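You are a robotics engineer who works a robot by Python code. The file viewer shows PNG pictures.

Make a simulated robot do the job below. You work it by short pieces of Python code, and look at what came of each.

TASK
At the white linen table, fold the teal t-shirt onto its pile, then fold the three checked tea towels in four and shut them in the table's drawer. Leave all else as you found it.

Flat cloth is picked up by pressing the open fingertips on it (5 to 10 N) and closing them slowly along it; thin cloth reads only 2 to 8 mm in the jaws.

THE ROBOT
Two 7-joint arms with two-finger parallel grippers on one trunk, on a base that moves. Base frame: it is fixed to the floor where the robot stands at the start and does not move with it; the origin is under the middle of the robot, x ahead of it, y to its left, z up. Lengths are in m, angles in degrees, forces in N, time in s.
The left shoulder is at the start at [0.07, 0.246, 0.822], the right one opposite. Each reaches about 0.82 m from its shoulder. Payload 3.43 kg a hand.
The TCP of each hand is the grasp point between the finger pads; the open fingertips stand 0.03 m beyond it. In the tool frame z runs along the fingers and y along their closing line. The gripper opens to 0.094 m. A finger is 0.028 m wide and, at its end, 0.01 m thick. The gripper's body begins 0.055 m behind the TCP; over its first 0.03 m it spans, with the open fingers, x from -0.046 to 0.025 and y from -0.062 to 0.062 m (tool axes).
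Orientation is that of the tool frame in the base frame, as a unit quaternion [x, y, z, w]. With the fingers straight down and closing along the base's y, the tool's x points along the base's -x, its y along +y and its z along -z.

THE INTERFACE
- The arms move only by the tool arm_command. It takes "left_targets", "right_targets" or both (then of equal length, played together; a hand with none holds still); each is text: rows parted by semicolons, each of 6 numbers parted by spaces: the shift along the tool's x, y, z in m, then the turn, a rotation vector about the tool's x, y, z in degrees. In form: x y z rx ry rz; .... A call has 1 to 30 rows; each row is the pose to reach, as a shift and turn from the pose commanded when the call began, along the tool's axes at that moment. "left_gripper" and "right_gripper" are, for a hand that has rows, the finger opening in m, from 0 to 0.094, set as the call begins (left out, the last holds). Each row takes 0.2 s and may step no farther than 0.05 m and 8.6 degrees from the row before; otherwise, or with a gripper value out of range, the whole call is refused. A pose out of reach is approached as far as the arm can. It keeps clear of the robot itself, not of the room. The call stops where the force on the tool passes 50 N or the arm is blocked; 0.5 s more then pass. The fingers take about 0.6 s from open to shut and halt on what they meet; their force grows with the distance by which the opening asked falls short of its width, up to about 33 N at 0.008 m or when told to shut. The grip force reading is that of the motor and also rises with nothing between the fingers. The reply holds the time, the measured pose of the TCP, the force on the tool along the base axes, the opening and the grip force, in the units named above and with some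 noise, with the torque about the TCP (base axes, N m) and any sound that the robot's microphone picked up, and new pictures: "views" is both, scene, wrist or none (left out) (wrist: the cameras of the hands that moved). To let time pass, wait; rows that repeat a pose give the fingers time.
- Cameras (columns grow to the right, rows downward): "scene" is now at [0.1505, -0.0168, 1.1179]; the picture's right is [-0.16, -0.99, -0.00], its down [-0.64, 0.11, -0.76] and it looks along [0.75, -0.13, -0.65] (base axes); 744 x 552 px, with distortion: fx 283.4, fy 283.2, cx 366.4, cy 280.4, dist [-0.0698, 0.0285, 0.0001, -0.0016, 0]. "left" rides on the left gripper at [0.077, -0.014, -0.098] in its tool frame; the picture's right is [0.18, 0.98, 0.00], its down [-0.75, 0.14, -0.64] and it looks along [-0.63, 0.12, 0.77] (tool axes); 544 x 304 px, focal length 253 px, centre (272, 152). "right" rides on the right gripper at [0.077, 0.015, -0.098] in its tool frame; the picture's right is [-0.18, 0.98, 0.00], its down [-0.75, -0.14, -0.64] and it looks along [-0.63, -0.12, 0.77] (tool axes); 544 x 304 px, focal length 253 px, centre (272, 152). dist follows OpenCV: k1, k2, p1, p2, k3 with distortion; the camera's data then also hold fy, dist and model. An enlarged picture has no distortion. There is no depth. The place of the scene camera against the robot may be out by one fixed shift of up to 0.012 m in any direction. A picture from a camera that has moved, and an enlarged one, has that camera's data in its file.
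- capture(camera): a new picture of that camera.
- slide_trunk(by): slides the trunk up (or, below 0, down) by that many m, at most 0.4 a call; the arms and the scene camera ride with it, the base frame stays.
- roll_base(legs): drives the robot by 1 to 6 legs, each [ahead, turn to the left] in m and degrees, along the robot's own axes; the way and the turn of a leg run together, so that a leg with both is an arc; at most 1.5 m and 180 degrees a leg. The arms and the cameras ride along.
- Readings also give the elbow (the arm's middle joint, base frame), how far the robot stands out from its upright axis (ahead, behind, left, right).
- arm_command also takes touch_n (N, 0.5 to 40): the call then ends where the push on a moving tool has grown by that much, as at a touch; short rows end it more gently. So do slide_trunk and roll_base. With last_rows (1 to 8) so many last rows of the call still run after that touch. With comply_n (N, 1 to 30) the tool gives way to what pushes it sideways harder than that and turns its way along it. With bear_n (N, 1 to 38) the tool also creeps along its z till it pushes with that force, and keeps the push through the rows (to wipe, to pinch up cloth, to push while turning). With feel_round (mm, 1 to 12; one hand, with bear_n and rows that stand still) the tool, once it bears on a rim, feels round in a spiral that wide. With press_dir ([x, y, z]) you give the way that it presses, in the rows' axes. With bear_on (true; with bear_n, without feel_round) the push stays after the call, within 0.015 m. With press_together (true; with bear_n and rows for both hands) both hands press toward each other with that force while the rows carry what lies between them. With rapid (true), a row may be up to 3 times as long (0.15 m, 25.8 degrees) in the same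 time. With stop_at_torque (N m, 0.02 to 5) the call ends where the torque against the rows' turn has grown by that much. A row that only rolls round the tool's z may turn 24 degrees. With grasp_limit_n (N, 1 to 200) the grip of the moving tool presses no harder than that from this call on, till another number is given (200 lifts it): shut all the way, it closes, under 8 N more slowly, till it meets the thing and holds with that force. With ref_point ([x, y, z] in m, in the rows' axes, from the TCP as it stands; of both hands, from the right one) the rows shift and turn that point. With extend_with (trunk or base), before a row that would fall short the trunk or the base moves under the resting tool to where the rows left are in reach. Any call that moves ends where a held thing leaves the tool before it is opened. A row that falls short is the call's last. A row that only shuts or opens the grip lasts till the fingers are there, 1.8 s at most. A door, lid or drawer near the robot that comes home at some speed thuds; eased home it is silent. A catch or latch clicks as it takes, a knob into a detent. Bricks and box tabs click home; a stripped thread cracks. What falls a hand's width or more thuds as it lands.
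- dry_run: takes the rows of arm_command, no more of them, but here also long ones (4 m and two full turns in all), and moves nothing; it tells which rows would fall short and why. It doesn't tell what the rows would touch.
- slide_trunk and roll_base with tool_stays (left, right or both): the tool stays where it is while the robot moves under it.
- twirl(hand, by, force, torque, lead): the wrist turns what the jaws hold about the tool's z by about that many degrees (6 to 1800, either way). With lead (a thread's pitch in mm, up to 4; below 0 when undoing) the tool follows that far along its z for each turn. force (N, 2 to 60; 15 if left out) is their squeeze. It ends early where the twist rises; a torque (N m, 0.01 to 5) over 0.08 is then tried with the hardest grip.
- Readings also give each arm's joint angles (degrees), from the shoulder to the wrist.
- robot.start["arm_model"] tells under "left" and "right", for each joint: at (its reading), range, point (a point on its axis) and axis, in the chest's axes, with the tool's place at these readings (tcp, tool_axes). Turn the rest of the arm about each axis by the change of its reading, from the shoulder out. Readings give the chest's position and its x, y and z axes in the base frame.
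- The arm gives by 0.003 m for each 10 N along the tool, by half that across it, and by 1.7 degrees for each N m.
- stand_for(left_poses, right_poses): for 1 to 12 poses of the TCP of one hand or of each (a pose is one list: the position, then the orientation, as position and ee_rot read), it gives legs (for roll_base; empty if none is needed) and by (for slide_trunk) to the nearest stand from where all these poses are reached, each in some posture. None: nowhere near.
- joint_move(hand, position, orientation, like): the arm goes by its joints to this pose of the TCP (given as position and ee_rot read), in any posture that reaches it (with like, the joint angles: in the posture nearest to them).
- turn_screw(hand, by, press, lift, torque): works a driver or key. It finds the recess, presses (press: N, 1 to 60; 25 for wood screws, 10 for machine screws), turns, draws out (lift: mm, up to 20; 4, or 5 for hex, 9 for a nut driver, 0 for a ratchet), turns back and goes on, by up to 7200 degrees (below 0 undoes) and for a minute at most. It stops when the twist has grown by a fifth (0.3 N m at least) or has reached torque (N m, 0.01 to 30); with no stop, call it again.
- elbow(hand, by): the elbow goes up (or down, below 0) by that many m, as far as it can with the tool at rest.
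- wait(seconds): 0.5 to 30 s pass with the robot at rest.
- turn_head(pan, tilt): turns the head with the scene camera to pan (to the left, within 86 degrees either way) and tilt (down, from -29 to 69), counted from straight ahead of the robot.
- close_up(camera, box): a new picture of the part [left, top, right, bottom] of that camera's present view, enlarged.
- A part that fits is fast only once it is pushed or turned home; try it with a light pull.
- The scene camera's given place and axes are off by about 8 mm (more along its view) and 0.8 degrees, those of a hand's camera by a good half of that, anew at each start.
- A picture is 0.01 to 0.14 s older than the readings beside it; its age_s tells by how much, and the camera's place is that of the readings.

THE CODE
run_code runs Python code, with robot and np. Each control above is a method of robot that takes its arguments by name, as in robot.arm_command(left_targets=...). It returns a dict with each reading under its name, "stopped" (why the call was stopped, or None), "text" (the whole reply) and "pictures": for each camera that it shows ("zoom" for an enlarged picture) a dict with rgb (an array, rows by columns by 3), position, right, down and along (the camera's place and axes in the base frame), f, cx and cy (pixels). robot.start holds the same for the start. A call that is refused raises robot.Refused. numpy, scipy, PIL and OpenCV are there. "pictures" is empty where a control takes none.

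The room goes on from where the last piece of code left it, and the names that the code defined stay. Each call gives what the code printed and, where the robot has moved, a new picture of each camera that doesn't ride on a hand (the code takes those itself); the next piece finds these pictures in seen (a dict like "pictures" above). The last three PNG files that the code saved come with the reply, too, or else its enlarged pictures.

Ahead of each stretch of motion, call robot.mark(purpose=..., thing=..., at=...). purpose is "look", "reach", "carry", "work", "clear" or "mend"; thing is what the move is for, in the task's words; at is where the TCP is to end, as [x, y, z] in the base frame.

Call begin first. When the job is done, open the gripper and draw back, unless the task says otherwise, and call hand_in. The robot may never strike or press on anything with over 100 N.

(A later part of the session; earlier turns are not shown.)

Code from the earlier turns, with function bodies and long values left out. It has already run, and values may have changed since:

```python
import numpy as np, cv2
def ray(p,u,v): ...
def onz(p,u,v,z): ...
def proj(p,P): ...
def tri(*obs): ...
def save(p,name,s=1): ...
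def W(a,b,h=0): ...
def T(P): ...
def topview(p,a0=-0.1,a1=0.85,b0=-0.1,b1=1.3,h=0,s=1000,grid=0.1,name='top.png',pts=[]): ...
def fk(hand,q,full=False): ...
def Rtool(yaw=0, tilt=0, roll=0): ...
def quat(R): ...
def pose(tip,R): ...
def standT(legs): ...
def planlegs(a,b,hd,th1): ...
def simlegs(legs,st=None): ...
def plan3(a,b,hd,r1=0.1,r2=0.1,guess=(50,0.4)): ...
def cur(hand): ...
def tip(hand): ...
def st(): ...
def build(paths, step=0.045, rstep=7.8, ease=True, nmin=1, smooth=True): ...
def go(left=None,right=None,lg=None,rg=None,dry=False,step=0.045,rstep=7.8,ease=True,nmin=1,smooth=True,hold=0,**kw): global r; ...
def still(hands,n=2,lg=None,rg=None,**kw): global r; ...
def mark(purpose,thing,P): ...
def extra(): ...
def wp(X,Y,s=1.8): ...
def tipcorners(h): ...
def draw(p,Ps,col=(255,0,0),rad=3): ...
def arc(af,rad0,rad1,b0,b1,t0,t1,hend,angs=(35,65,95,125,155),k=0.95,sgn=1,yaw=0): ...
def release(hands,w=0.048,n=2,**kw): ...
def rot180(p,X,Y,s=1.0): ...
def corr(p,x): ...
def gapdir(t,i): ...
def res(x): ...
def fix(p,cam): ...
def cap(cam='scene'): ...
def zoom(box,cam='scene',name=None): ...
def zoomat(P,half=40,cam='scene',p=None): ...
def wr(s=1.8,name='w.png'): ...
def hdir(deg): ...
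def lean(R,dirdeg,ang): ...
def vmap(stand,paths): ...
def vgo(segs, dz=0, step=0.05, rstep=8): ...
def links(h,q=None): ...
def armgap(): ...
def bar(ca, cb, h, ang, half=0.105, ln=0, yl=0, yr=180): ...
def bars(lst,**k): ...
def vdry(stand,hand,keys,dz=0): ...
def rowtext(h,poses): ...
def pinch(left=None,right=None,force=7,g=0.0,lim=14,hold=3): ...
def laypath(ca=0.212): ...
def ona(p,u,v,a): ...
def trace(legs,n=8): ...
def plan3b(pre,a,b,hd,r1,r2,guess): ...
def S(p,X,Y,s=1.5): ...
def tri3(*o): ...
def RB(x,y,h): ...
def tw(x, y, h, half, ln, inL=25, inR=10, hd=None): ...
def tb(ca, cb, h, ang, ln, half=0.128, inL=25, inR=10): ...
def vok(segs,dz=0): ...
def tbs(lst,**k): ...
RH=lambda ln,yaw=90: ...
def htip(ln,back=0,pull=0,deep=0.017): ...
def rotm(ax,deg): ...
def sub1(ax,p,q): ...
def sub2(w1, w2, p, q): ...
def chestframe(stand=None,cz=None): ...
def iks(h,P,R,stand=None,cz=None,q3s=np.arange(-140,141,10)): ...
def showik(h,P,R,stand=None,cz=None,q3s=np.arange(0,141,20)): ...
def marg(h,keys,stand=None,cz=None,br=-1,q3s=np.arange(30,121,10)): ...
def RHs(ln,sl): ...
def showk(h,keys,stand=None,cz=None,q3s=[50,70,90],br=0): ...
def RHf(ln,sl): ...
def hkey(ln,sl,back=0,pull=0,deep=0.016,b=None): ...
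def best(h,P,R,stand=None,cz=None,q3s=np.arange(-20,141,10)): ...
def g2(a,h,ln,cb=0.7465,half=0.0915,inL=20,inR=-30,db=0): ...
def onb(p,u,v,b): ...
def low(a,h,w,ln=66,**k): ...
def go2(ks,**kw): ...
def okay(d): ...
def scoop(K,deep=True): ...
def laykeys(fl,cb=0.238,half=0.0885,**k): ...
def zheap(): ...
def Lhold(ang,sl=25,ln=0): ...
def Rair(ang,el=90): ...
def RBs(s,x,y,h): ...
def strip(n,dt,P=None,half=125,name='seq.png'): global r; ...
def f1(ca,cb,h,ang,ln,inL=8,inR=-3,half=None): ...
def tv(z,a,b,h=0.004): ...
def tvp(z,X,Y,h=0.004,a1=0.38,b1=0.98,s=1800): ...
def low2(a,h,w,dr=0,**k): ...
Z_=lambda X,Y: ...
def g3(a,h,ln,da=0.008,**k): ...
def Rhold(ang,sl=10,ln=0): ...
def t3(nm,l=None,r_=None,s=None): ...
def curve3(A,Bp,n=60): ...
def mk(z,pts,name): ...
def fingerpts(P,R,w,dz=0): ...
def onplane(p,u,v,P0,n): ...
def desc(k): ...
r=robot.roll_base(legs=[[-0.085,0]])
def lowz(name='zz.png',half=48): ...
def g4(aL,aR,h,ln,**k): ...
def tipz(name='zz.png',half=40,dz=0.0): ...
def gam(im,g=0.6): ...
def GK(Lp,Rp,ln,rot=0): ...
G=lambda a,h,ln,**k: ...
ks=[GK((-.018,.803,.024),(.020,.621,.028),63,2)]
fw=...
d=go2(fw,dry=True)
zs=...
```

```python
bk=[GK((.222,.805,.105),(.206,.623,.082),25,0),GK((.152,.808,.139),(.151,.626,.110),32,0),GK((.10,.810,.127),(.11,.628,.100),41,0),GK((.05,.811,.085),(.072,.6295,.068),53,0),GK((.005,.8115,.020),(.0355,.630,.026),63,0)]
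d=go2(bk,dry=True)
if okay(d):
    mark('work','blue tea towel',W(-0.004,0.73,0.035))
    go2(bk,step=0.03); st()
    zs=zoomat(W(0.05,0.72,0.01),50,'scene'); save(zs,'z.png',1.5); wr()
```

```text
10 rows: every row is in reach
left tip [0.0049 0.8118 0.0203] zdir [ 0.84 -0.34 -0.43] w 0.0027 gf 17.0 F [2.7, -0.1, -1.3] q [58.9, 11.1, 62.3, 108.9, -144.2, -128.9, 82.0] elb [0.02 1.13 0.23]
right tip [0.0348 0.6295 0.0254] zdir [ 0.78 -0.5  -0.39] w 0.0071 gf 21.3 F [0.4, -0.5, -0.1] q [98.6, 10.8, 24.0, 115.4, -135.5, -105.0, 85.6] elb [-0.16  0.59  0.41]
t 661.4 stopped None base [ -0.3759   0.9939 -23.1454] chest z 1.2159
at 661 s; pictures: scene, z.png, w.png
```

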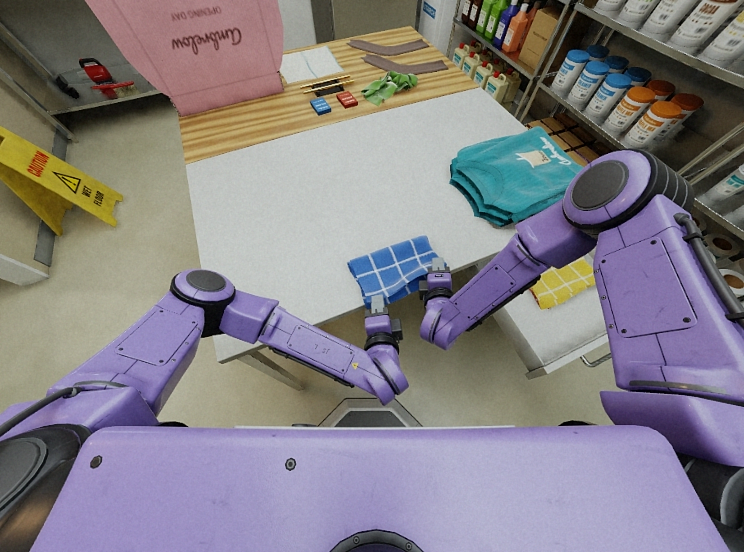

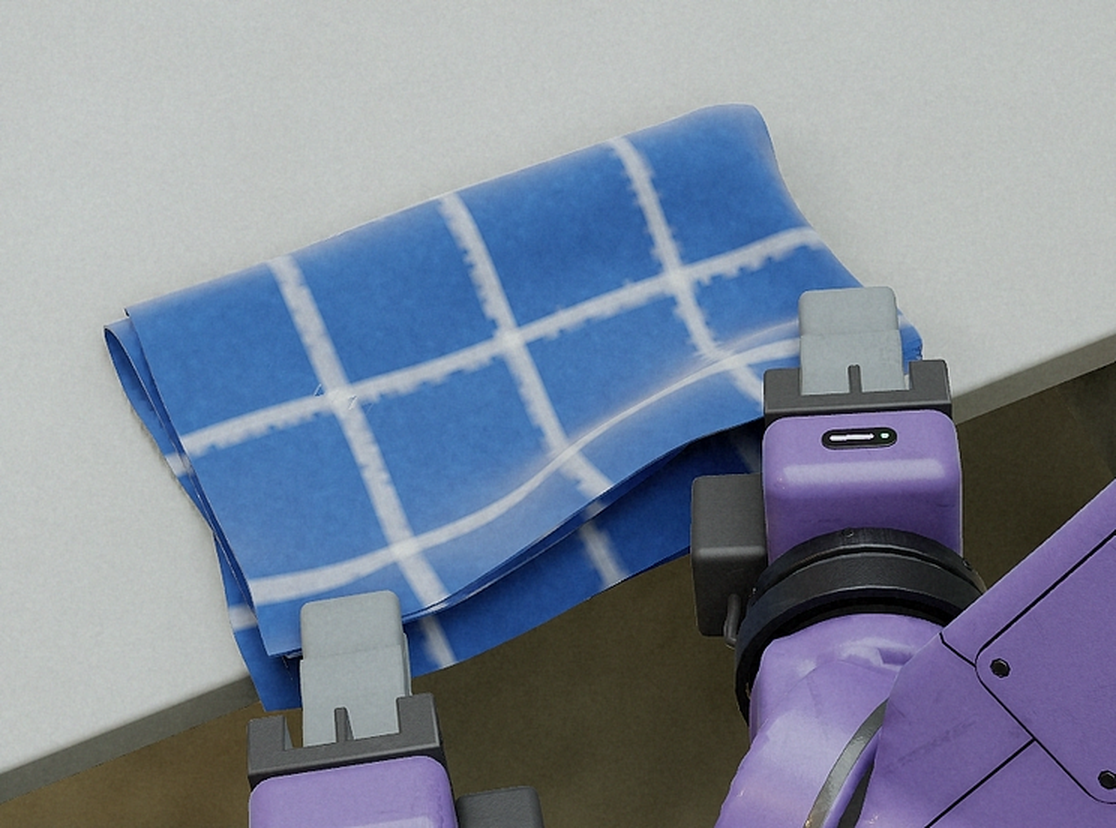

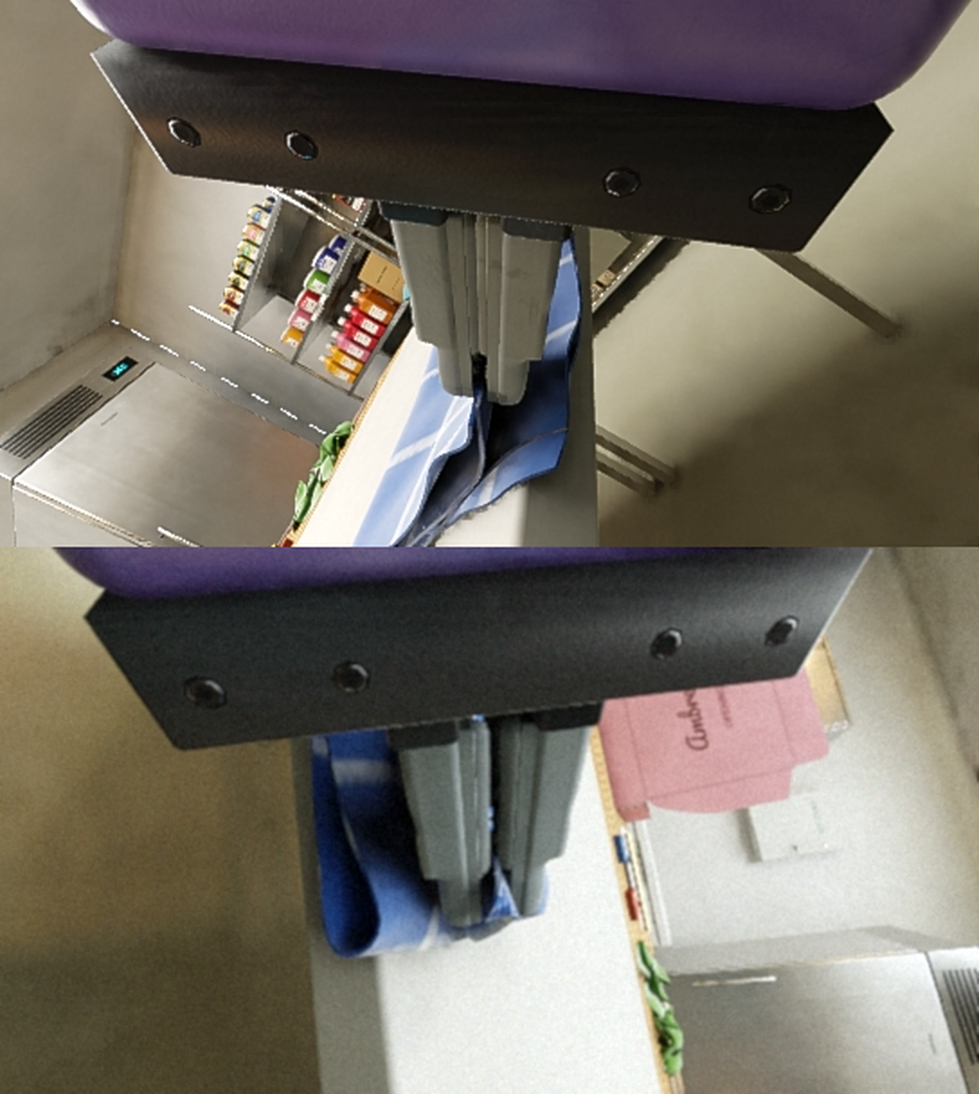

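```python
drag=[GK((-.013,.8115,.019),(.017,.630,.025),63,0)]
slide=[GK((-.034,.815,.021),(-.012,.635,.024),64,0),GK((-.054,.821,.016),(-.046,.643,.017),66,0)]
d=go2(drag+slide,dry=True)
if okay(d):
    mark('work','blue tea towel',W(-0.022,0.73,0.035))
    go2(drag,nmin=3)
    mark('clear','blue tea towel',W(-0.075,0.745,0.03))
    release(['left','right'],0.022,2,grasp_limit_n=200)
    go2(slide,step=0.014); st()
    zs=zoomat(W(0.04,0.72,0.0),50,'scene'); save(zs,'z.png',1.5); wr()
```

```text
3 rows: every row is in reach
left tip [-0.0542  0.8206  0.0162] zdir [ 0.86 -0.34 -0.38] w 0.0216 gf 0.0 F [3.5, 0.4, -1.2] q [48.1, 7.7, 62.4, 107.7, -145.8, -142.9, 87.4] elb [-0.02  1.12  0.19]
right tip [-0.0462  0.6435  0.0169] zdir [ 0.79 -0.5  -0.36] w 0.0221 gf 0.1 F [1.0, -0.5, 0.4] q [89.5, 17.1, 23.5, 123.8, -133.3, -128.2, 98.8] elb [-0.18  0.56  0.37]
t 665.1 stopped None base [ -0.3759   0.9939 -23.1454] chest z 1.2168
at 665 s; pictures: scene, z.png, w.png
```

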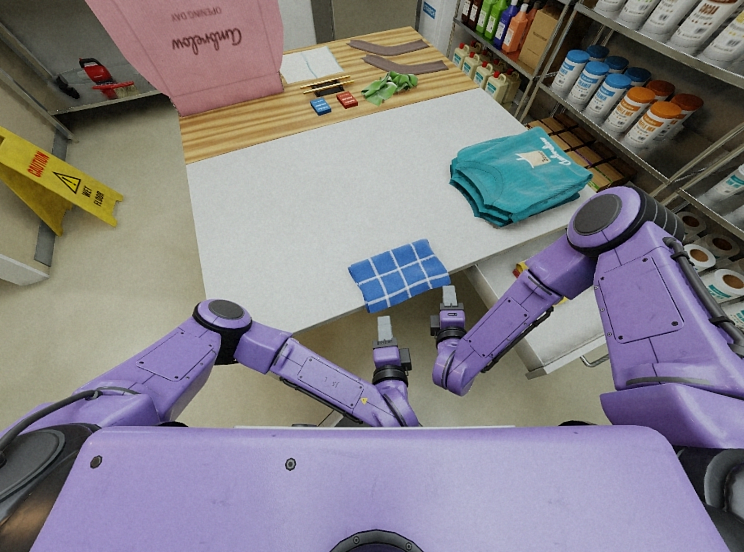

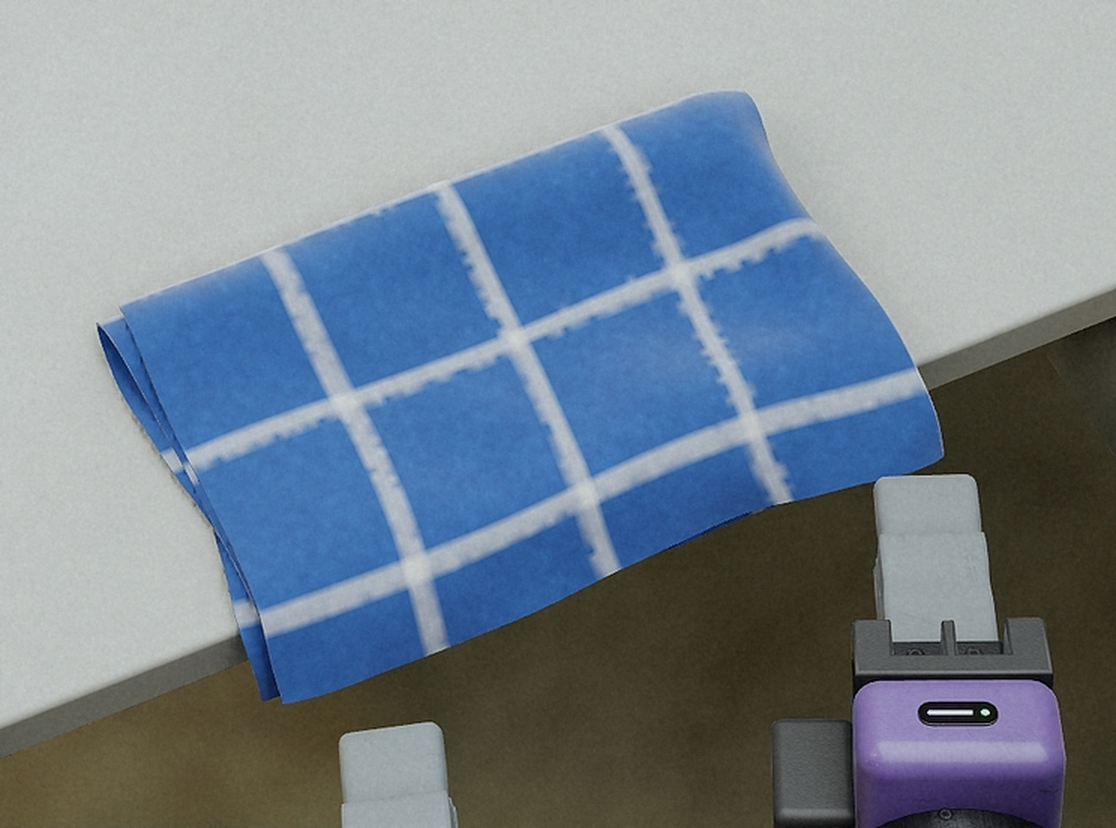

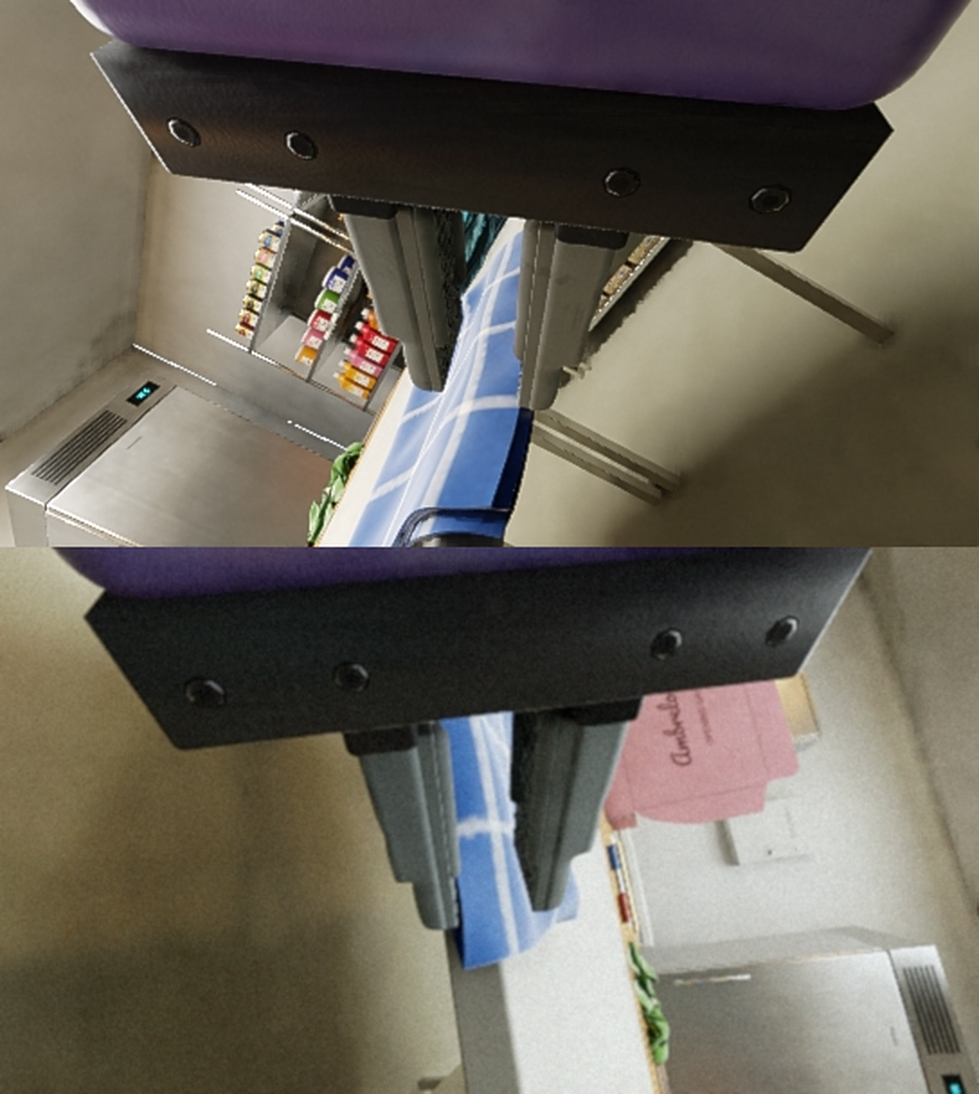

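```python
KB=dict(cb=0.722,half=0.0905); w=0.088
ks=[low(-0.056,-0.040,w,db=0.012,**KB)]
d=go2(ks,dry=True)
if okay(d):
    mark('reach','blue tea towel',W(-0.03,0.73,0.03))
    go2(ks,lg=w,rg=w,nmin=2); st()
    zl=zoomat(W(-0.012,0.80,-0.012),70,'left'); zr=zoomat(W(-0.012,0.635,-0.012),65,'right')
    save(zl['rgb'][::-1,::-1],'zl.png',2); save(gam(zr['rgb'][::-1,::-1],0.7),'zr.png',2)
    zs=zoomat(W(0.0,0.72,-0.01),42,'scene'); save(zs,'z.png',1.5)
```

```text
1 rows: every row is in reach
left tip [-0.0372  0.8246  0.    ] zdir [ 0.86 -0.34 -0.38] w 0.0876 gf 0.0 F [2.5, 0.5, -1.1] q [50.8, 8.3, 59.6, 105.7, -147.0, -138.1, 88.1] elb [-0.01  1.12  0.2 ]
right tip [-0.0381  0.6434  0.0001] zdir [ 0.79 -0.5  -0.35] w 0.0882 gf 0.0 F [0.2, -0.5, 0.2] q [87.0, 15.2, 23.4, 119.2, -134.0, -126.6, 98.8] elb [-0.18  0.57  0.35]
t 666.2 stopped None base [ -0.3759   0.9939 -23.1454] chest z 1.2168
at 666 s; pictures: scene, zl.png, zr.png, z.png
```

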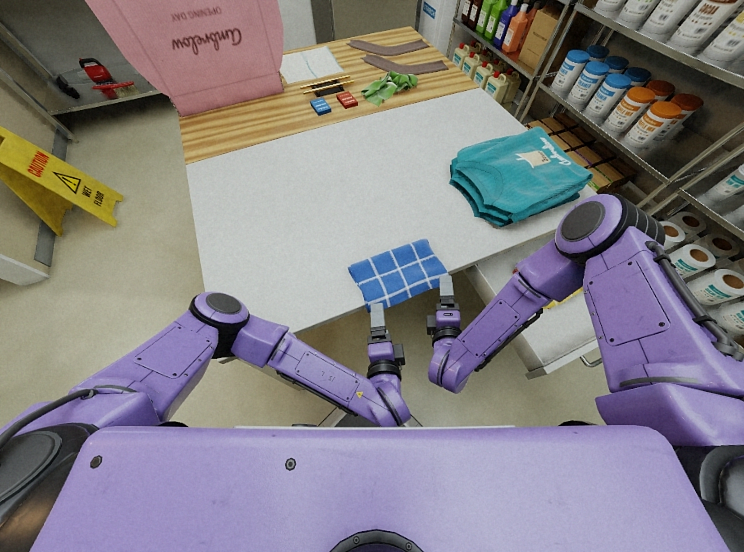

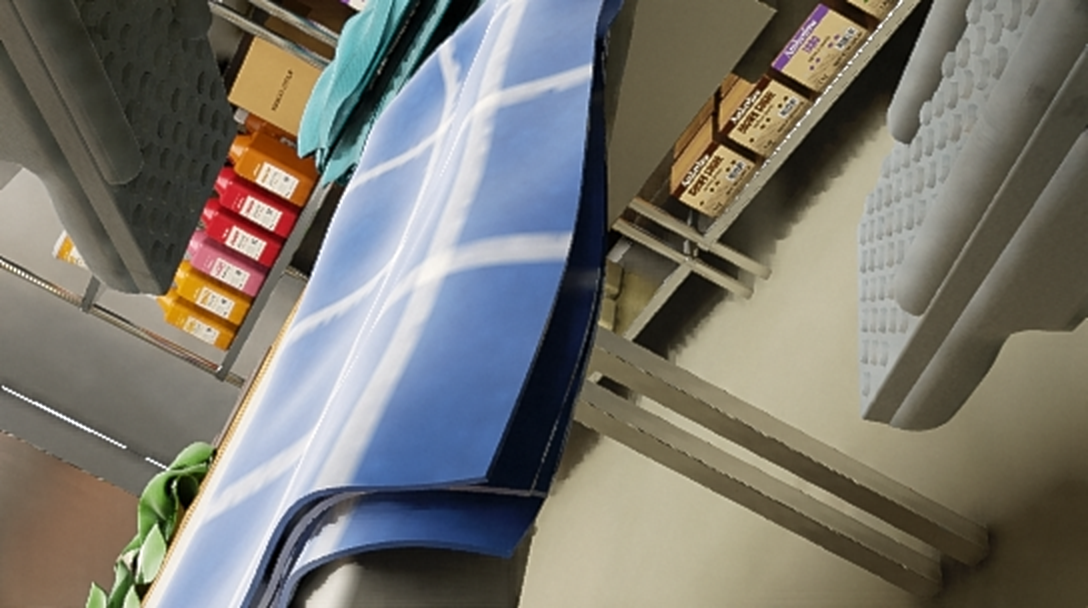

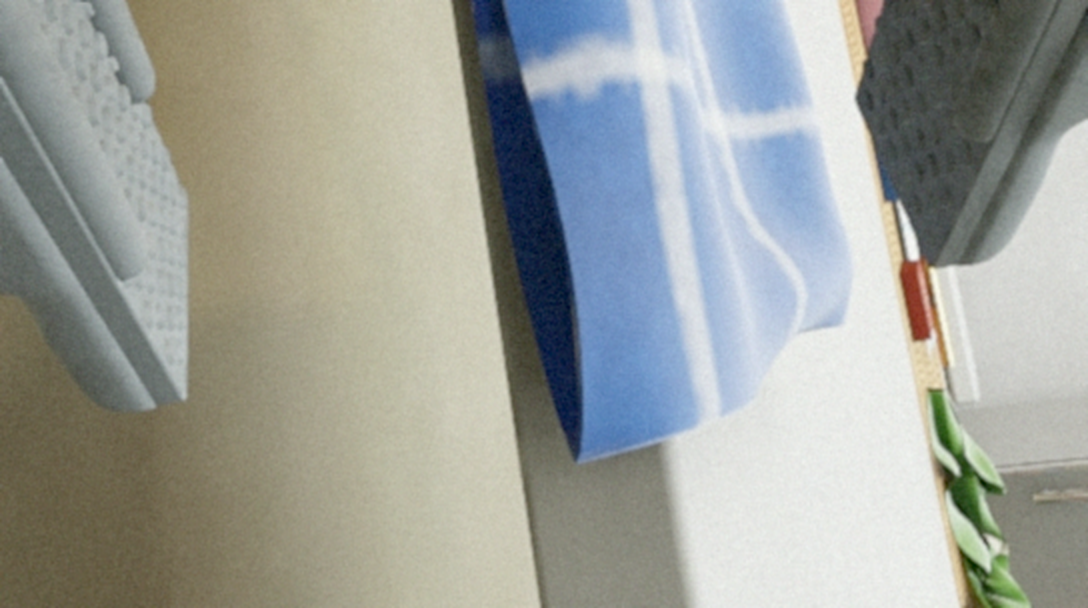

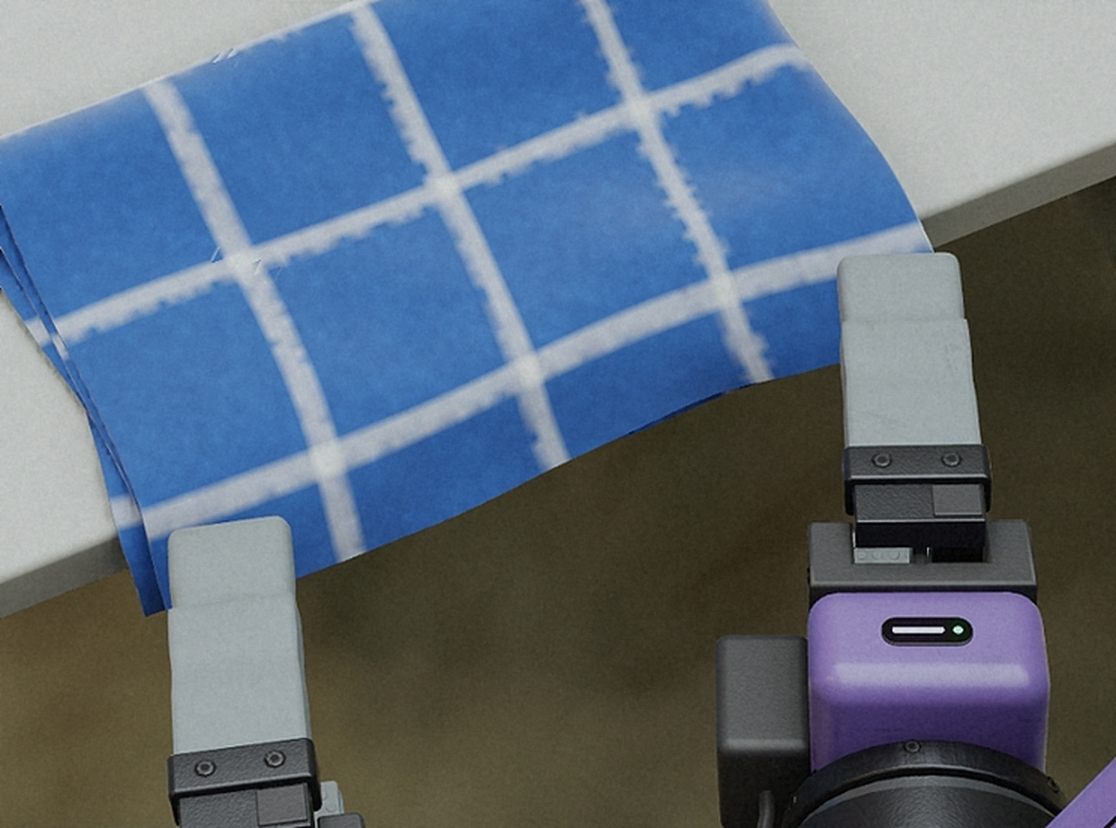

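```python
t3('lowest L corner',(513,556),None,(145,616)); t3('top stripe1 end',(570,245),None,(348,560)); t3('top stripe2 end',(590,73),None,(555,465))
t3('top stripe3 end',None,(526,82),(762,382))
print('2nd layer stripe3',[np.round(onb(*rot180(zr,484,58,2),b),4) for b in (0.665,0.67,0.675)])
print('L 2nd corner',np.round(onb(*rot180(zl,543,497,2),0.828),4),'top corner',np.round(onb(*rot180(zl,487,482,2),0.833),4))
z3=zoomat(W(-0.008,0.66,-0.006),26,'left'); save(gam(z3['rgb'][::-1,::-1],0.6),'zl2.png',2)
z4=zoomat(W(-0.008,0.63,-0.006),30,'right'); save(gam(z4['rgb'][::-1,::-1],0.55),'zr2.png',2)
topview(zoomat(W(0.05,0.72,0.0),55,'scene'),-0.05,0.17,0.58,0.87,0.011,3000,0.05,'top.png');
```

```text
lowest L corner [-0.0044  0.8402 -0.019 ] [0.0001 0.0001]
top stripe1 end [-0.0133  0.7862 -0.0142] [0.0007 0.0007]
top stripe2 end [-0.0116  0.7259 -0.011 ] [0.0004 0.0004]
top stripe3 end [-0.013   0.6668 -0.0081] [0.001 0.001]
2nd layer stripe3 [array([-0.052 ,  0.665 , -0.0003]), array([-0.0269,  0.67  , -0.0097]), array([-0.0017,  0.675 , -0.0191])]
L 2nd corner [-0.0033  0.828  -0.0222] top corner [-0.0068  0.833  -0.0121]
at 666 s; pictures: zl2.png, zr2.png, top.png
```

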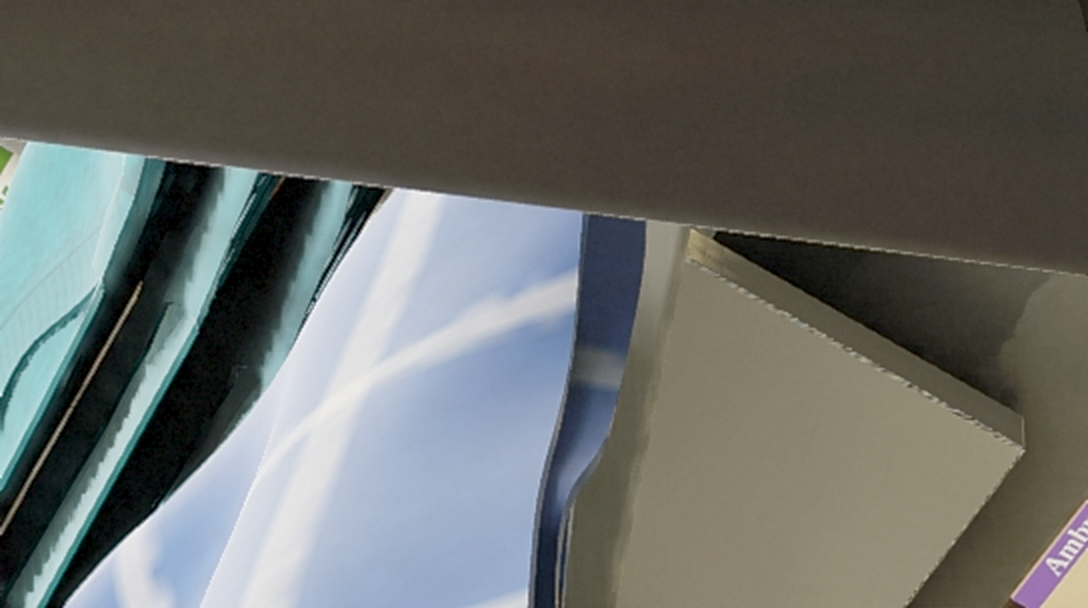

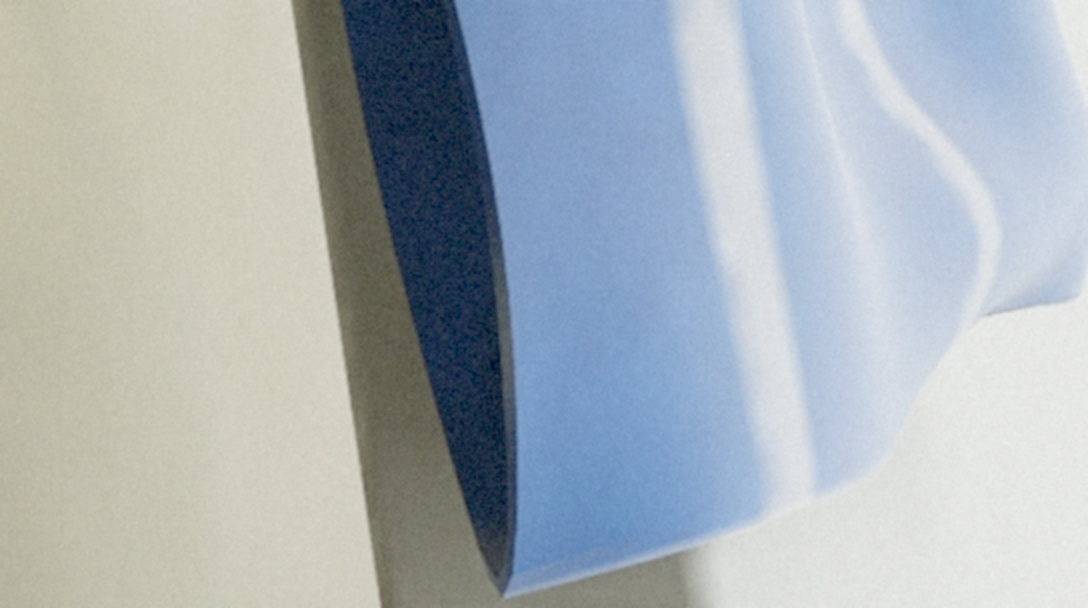

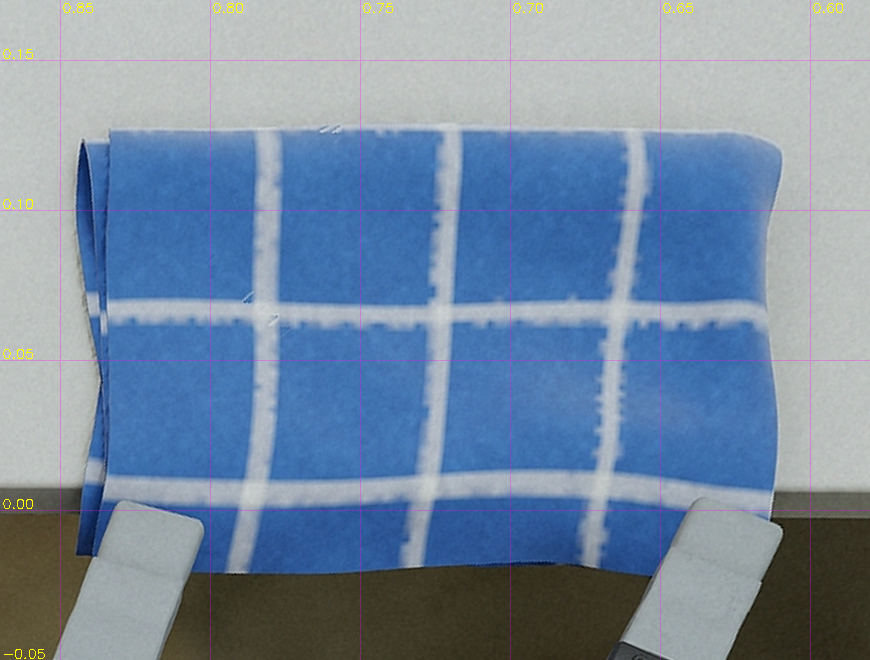

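```python
import linecache
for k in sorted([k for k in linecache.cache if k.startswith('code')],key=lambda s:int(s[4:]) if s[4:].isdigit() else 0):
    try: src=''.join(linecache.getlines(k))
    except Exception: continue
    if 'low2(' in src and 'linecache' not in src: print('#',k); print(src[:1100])
# table edge lines from the hand cameras: top and bottom edges of the slab
for nm,o,h in [('R top',rot180(zr,690,600,2),0),('R top',rot180(zr,668,450,2),0),('R bottom',rot180(zr,540,600,2),-0.025),('R bottom',rot180(zr,462,20,2),-0.025),('L bottom',rot180(zl,524,590,2),-0.025),('L bottom',rot180(zl,535,540,2),-0.025)]:
    print(nm,T(onz(*o,0.82+h)))
```

```text
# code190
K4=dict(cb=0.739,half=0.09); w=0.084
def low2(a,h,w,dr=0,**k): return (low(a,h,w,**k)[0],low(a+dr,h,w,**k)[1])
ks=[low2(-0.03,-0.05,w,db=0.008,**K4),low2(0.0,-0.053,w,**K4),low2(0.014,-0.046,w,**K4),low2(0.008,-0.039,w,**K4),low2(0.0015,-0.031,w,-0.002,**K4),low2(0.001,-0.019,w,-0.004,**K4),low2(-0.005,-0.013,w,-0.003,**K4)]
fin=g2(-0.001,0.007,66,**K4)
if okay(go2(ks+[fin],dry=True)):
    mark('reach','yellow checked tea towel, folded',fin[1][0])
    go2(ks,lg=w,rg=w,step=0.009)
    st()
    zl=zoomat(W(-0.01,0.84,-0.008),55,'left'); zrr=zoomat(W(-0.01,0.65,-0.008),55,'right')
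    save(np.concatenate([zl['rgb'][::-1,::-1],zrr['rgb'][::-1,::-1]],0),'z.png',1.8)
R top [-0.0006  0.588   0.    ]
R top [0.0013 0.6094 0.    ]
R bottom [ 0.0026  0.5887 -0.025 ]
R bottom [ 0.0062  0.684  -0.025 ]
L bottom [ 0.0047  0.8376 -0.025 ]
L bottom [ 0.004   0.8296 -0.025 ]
at 666 s; pictures: none, as the robot has not moved
```

```python
KB=dict(cb=0.7215,half=0.0885)
Lt=[(-.03,-.041,.005),(-.005,-.038,.001),(.0005,-.031,0),(0.0,-.023,0),(-.003,-.014,0),(-.005,-.007,0)]
Rt_=[(-.03,-.038,.005),(-.008,-.035,.001),(-.0025,-.028,0),(-.003,-.019,0),(-.005,-.011,0),(-.007,-.005,0)]
ks=[(low(a,h,w,db=db,**KB)[0],low(a2,h2,w,db=db2,**KB)[1]) for (a,h,db),(a2,h2,db2) in zip(Lt,Rt_)]
d=go2(ks,dry=True,step=0.008)
if okay(d):
    mark('reach','blue tea towel',W(-0.012,0.73,0.045))
    go2(ks,step=0.008); st(); lowz(half=52); wr()
```

```text
12 rows: every row is in reach
left tip [0.0123 0.8101 0.0328] zdir [ 0.86 -0.34 -0.38] w 0.0876 gf 0.1 F [3.0, 0.7, -1.5] q [63.8, 8.7, 58.7, 108.9, -139.0, -132.7, 87.1] elb [0.03 1.11 0.25]
right tip [0.0109 0.6329 0.0348] zdir [ 0.79 -0.5  -0.35] w 0.0882 gf 0.1 F [0.5, -0.7, -1.1] q [97.5, 12.6, 23.7, 119.7, -134.1, -114.3, 91.8] elb [-0.17  0.58  0.41]
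t 669.1 stopped None base [ -0.3759   0.9939 -23.1454] chest z 1.216
at 669 s; pictures: scene, zz.png, w.png
```

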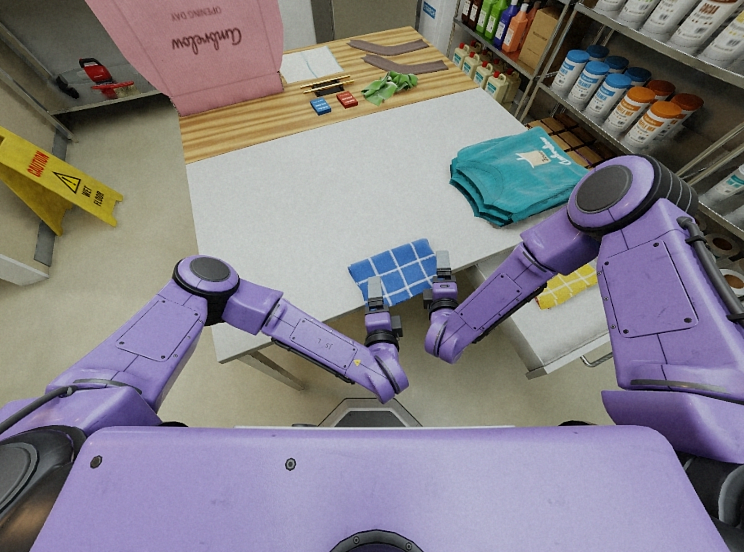

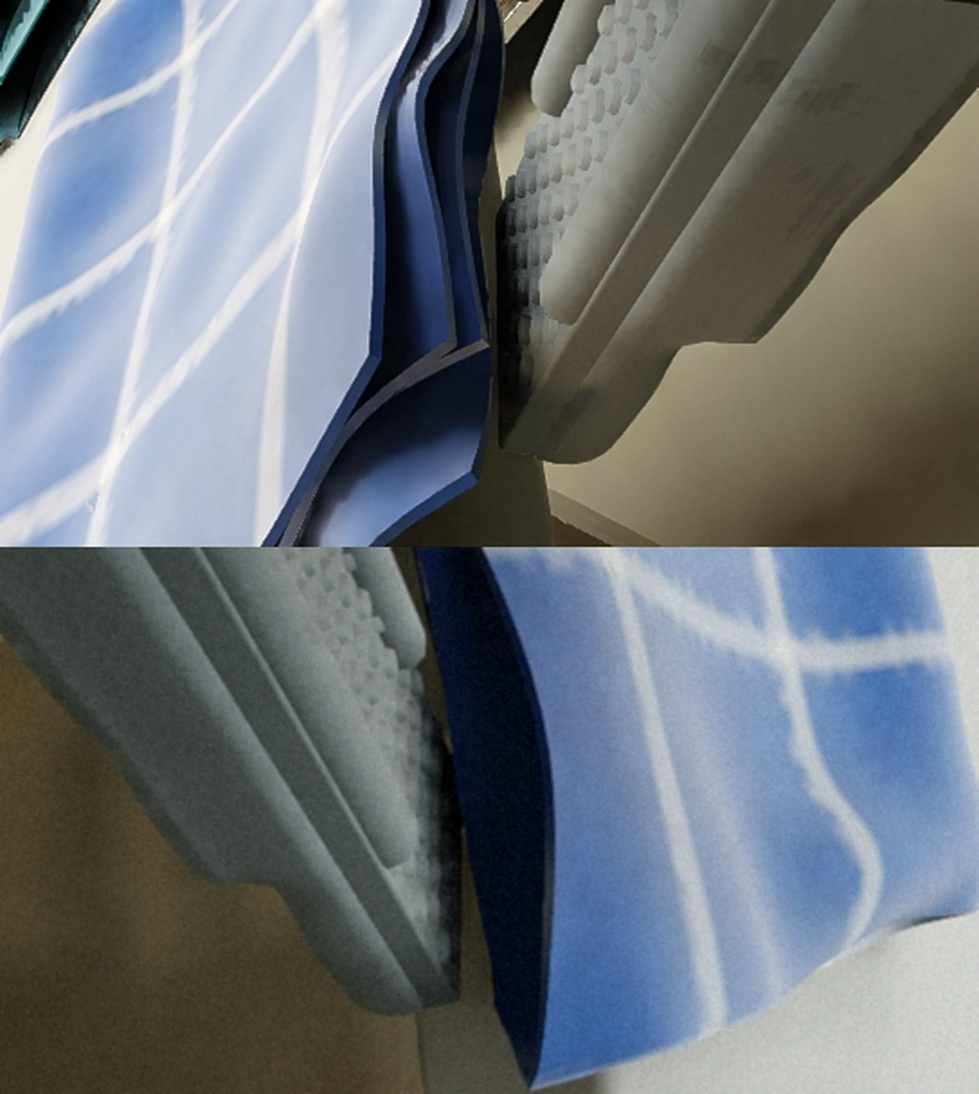

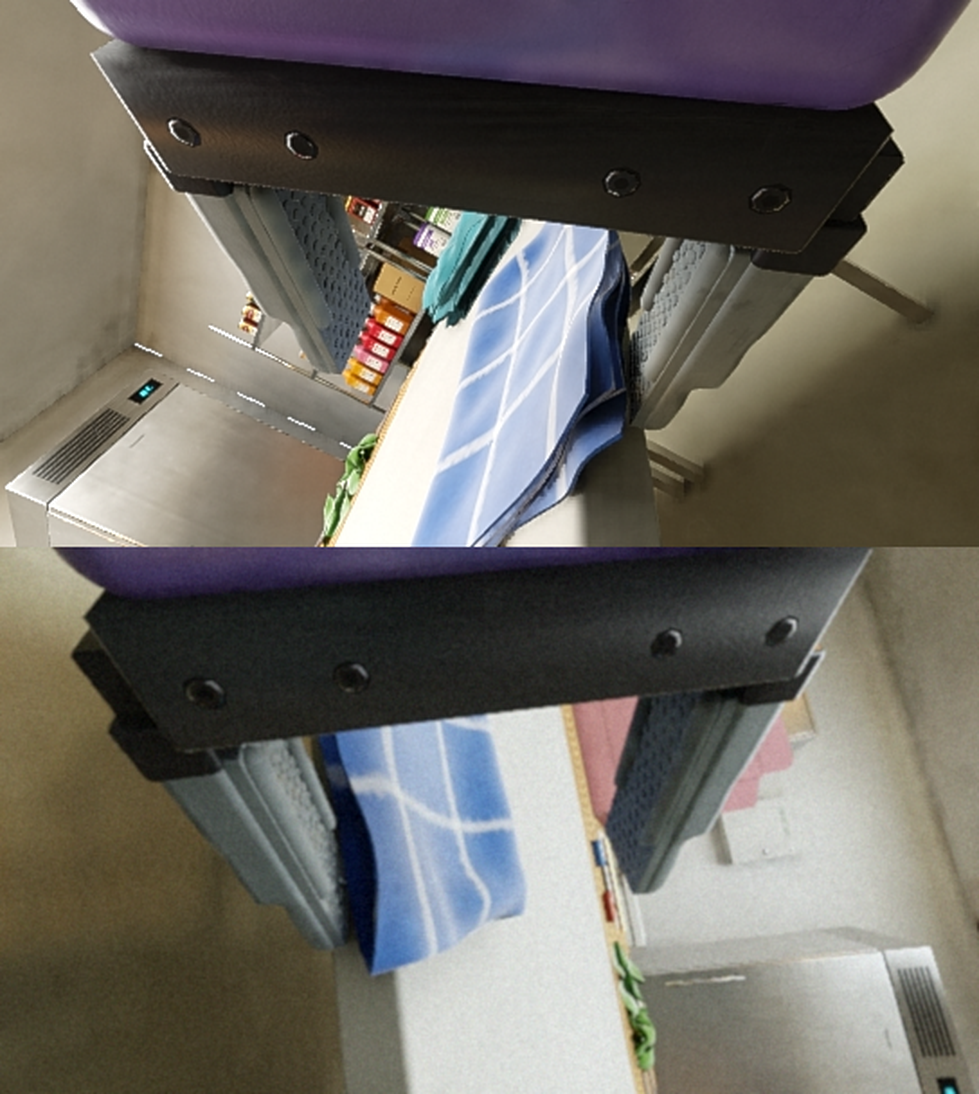

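```python
zs=zoomat(W(0.0,0.72,-0.0),42,'scene'); save(zs,'z.png',1.5)
def padline(h):
    P,R=cur(h); y=R[:,1]*(1 if R[2,1]<0 else -1); return tip(h)+y*r[h+'_width']/2,R,y
ims=[]
for h,z in (('left',zl),('right',zr)):
    P0,R,y=padline(h); im=gam(z['rgb'],0.6).copy()
    print(h,T(P0),'cam',T(z['position']))
    for back,col in ((0,(255,0,0)),(0.01,(0,255,0)),(0.02,(255,255,0))):
        for up in (0,0.004):
            q=proj(z,np.array([P0-back*R[:,2]+s*0.014*R[:,0]-up*y for s in (-1,1)]))
            cv2.line(im,tuple(int(round(v)) for v in q[0]),tuple(int(round(v)) for v in q[1]),col if up==0 else tuple(c//2 for c in col),1)
    ims.append(im[::-1,::-1])
save(np.concatenate(ims,0),'zz.png',1.8)
```

```text
left [-0.0053  0.8103 -0.0073] cam [-0.0826  0.9212  0.0605]
right [-0.007   0.6328 -0.0055] cam [-0.1327  0.6285  0.0831]
at 669 s; pictures: z.png, zz.png
```

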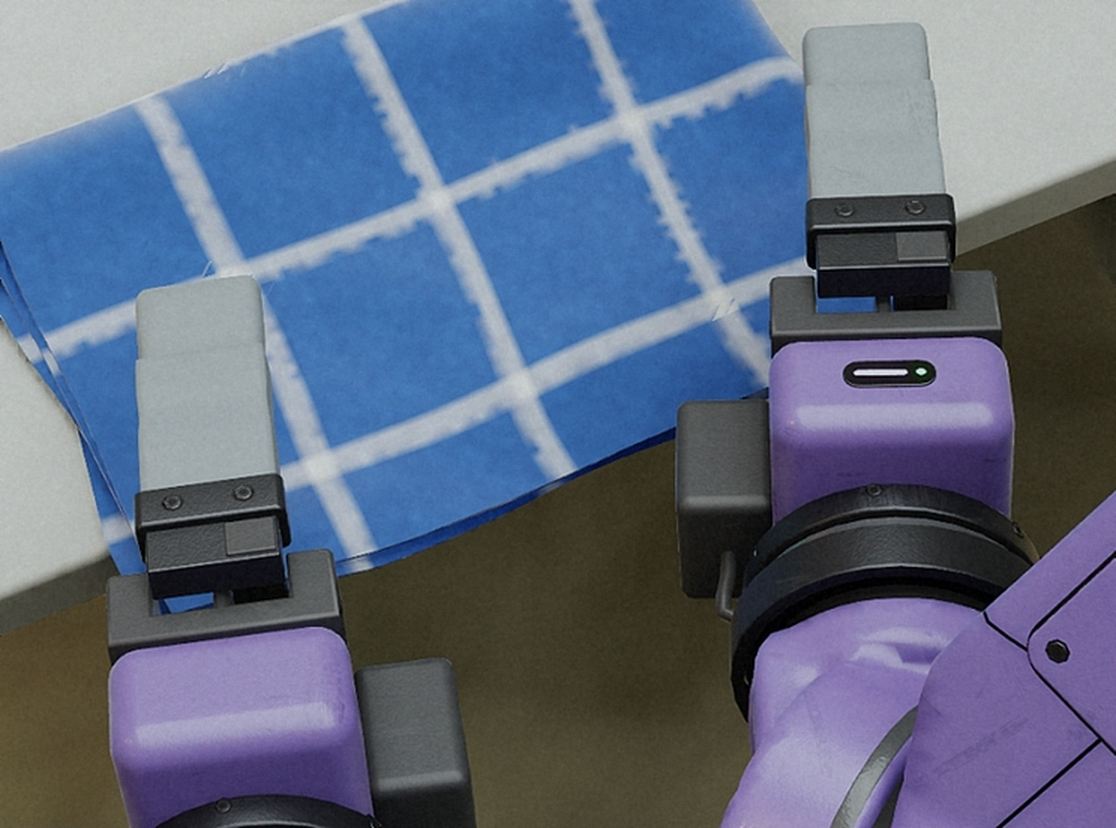

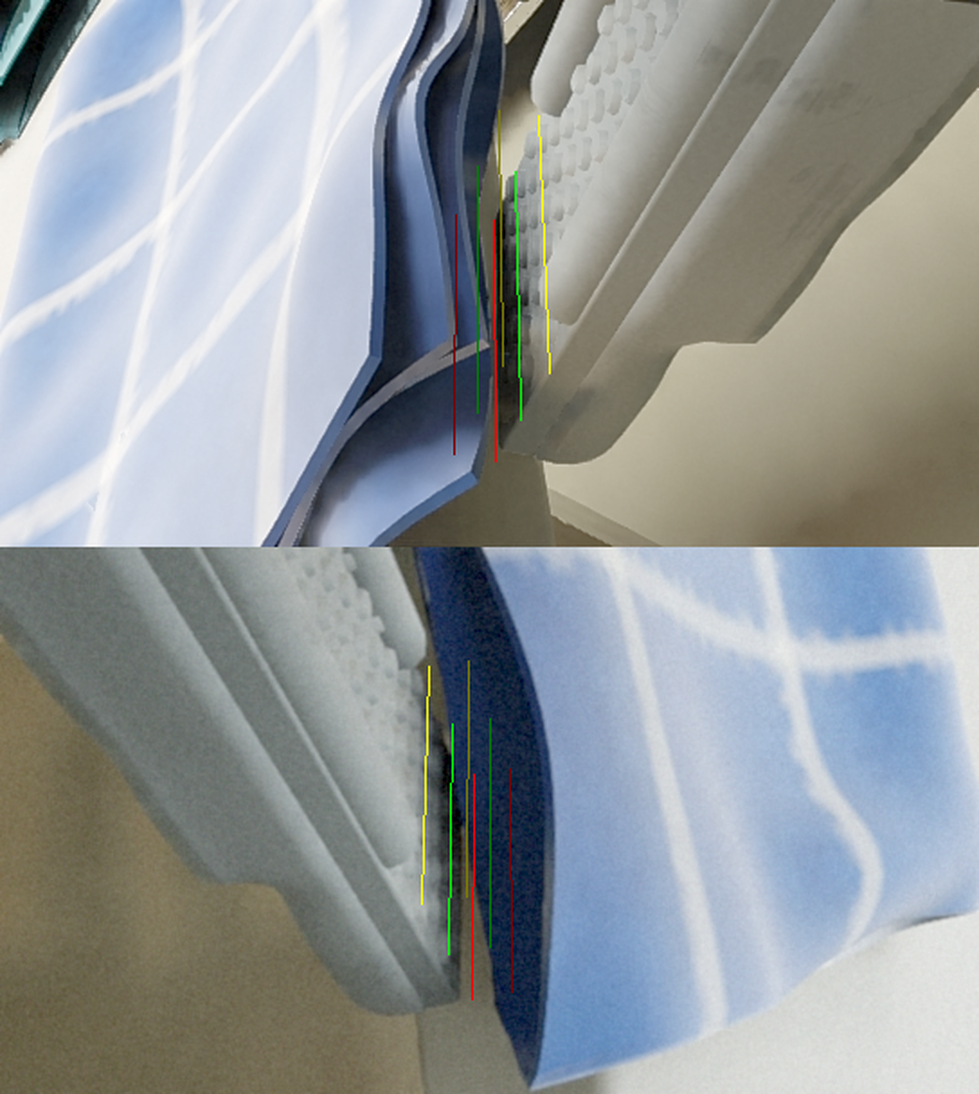

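```python
go2([g4(0.007,0.005,0.020,66,**KB)],lg=0.036,rg=0.036,nmin=2,ease=False)
go2([g4(0.006,0.004,0.014,66,**KB)],lg=0,rg=0,nmin=4,hold=2,ease=False,grasp_limit_n=18); st()
tipz(half=45)
zs=zoomat(W(0.03,0.72,0.0),45,'scene'); save(zs,'z.png',1.5)
```

```text
left tip [0.0062 0.8095 0.0136] zdir [ 0.86 -0.34 -0.38] w 0.0063 gf 27.3 F [2.7, 0.8, -1.4] q [62.2, 7.1, 57.0, 105.9, -140.2, -131.6, 88.3] elb [0.02 1.1  0.24]
right tip [0.004  0.6331 0.0139] zdir [ 0.79 -0.5  -0.36] w 0.0044 gf 18.0 F [0.6, -0.9, -0.1] q [93.8, 12.6, 23.2, 117.3, -135.6, -115.1, 93.0] elb [-0.17  0.58  0.39]
t 671.6 stopped None base [ -0.3759   0.9939 -23.1454] chest z 1.215
at 672 s; pictures: scene, zz.png, z.png
```

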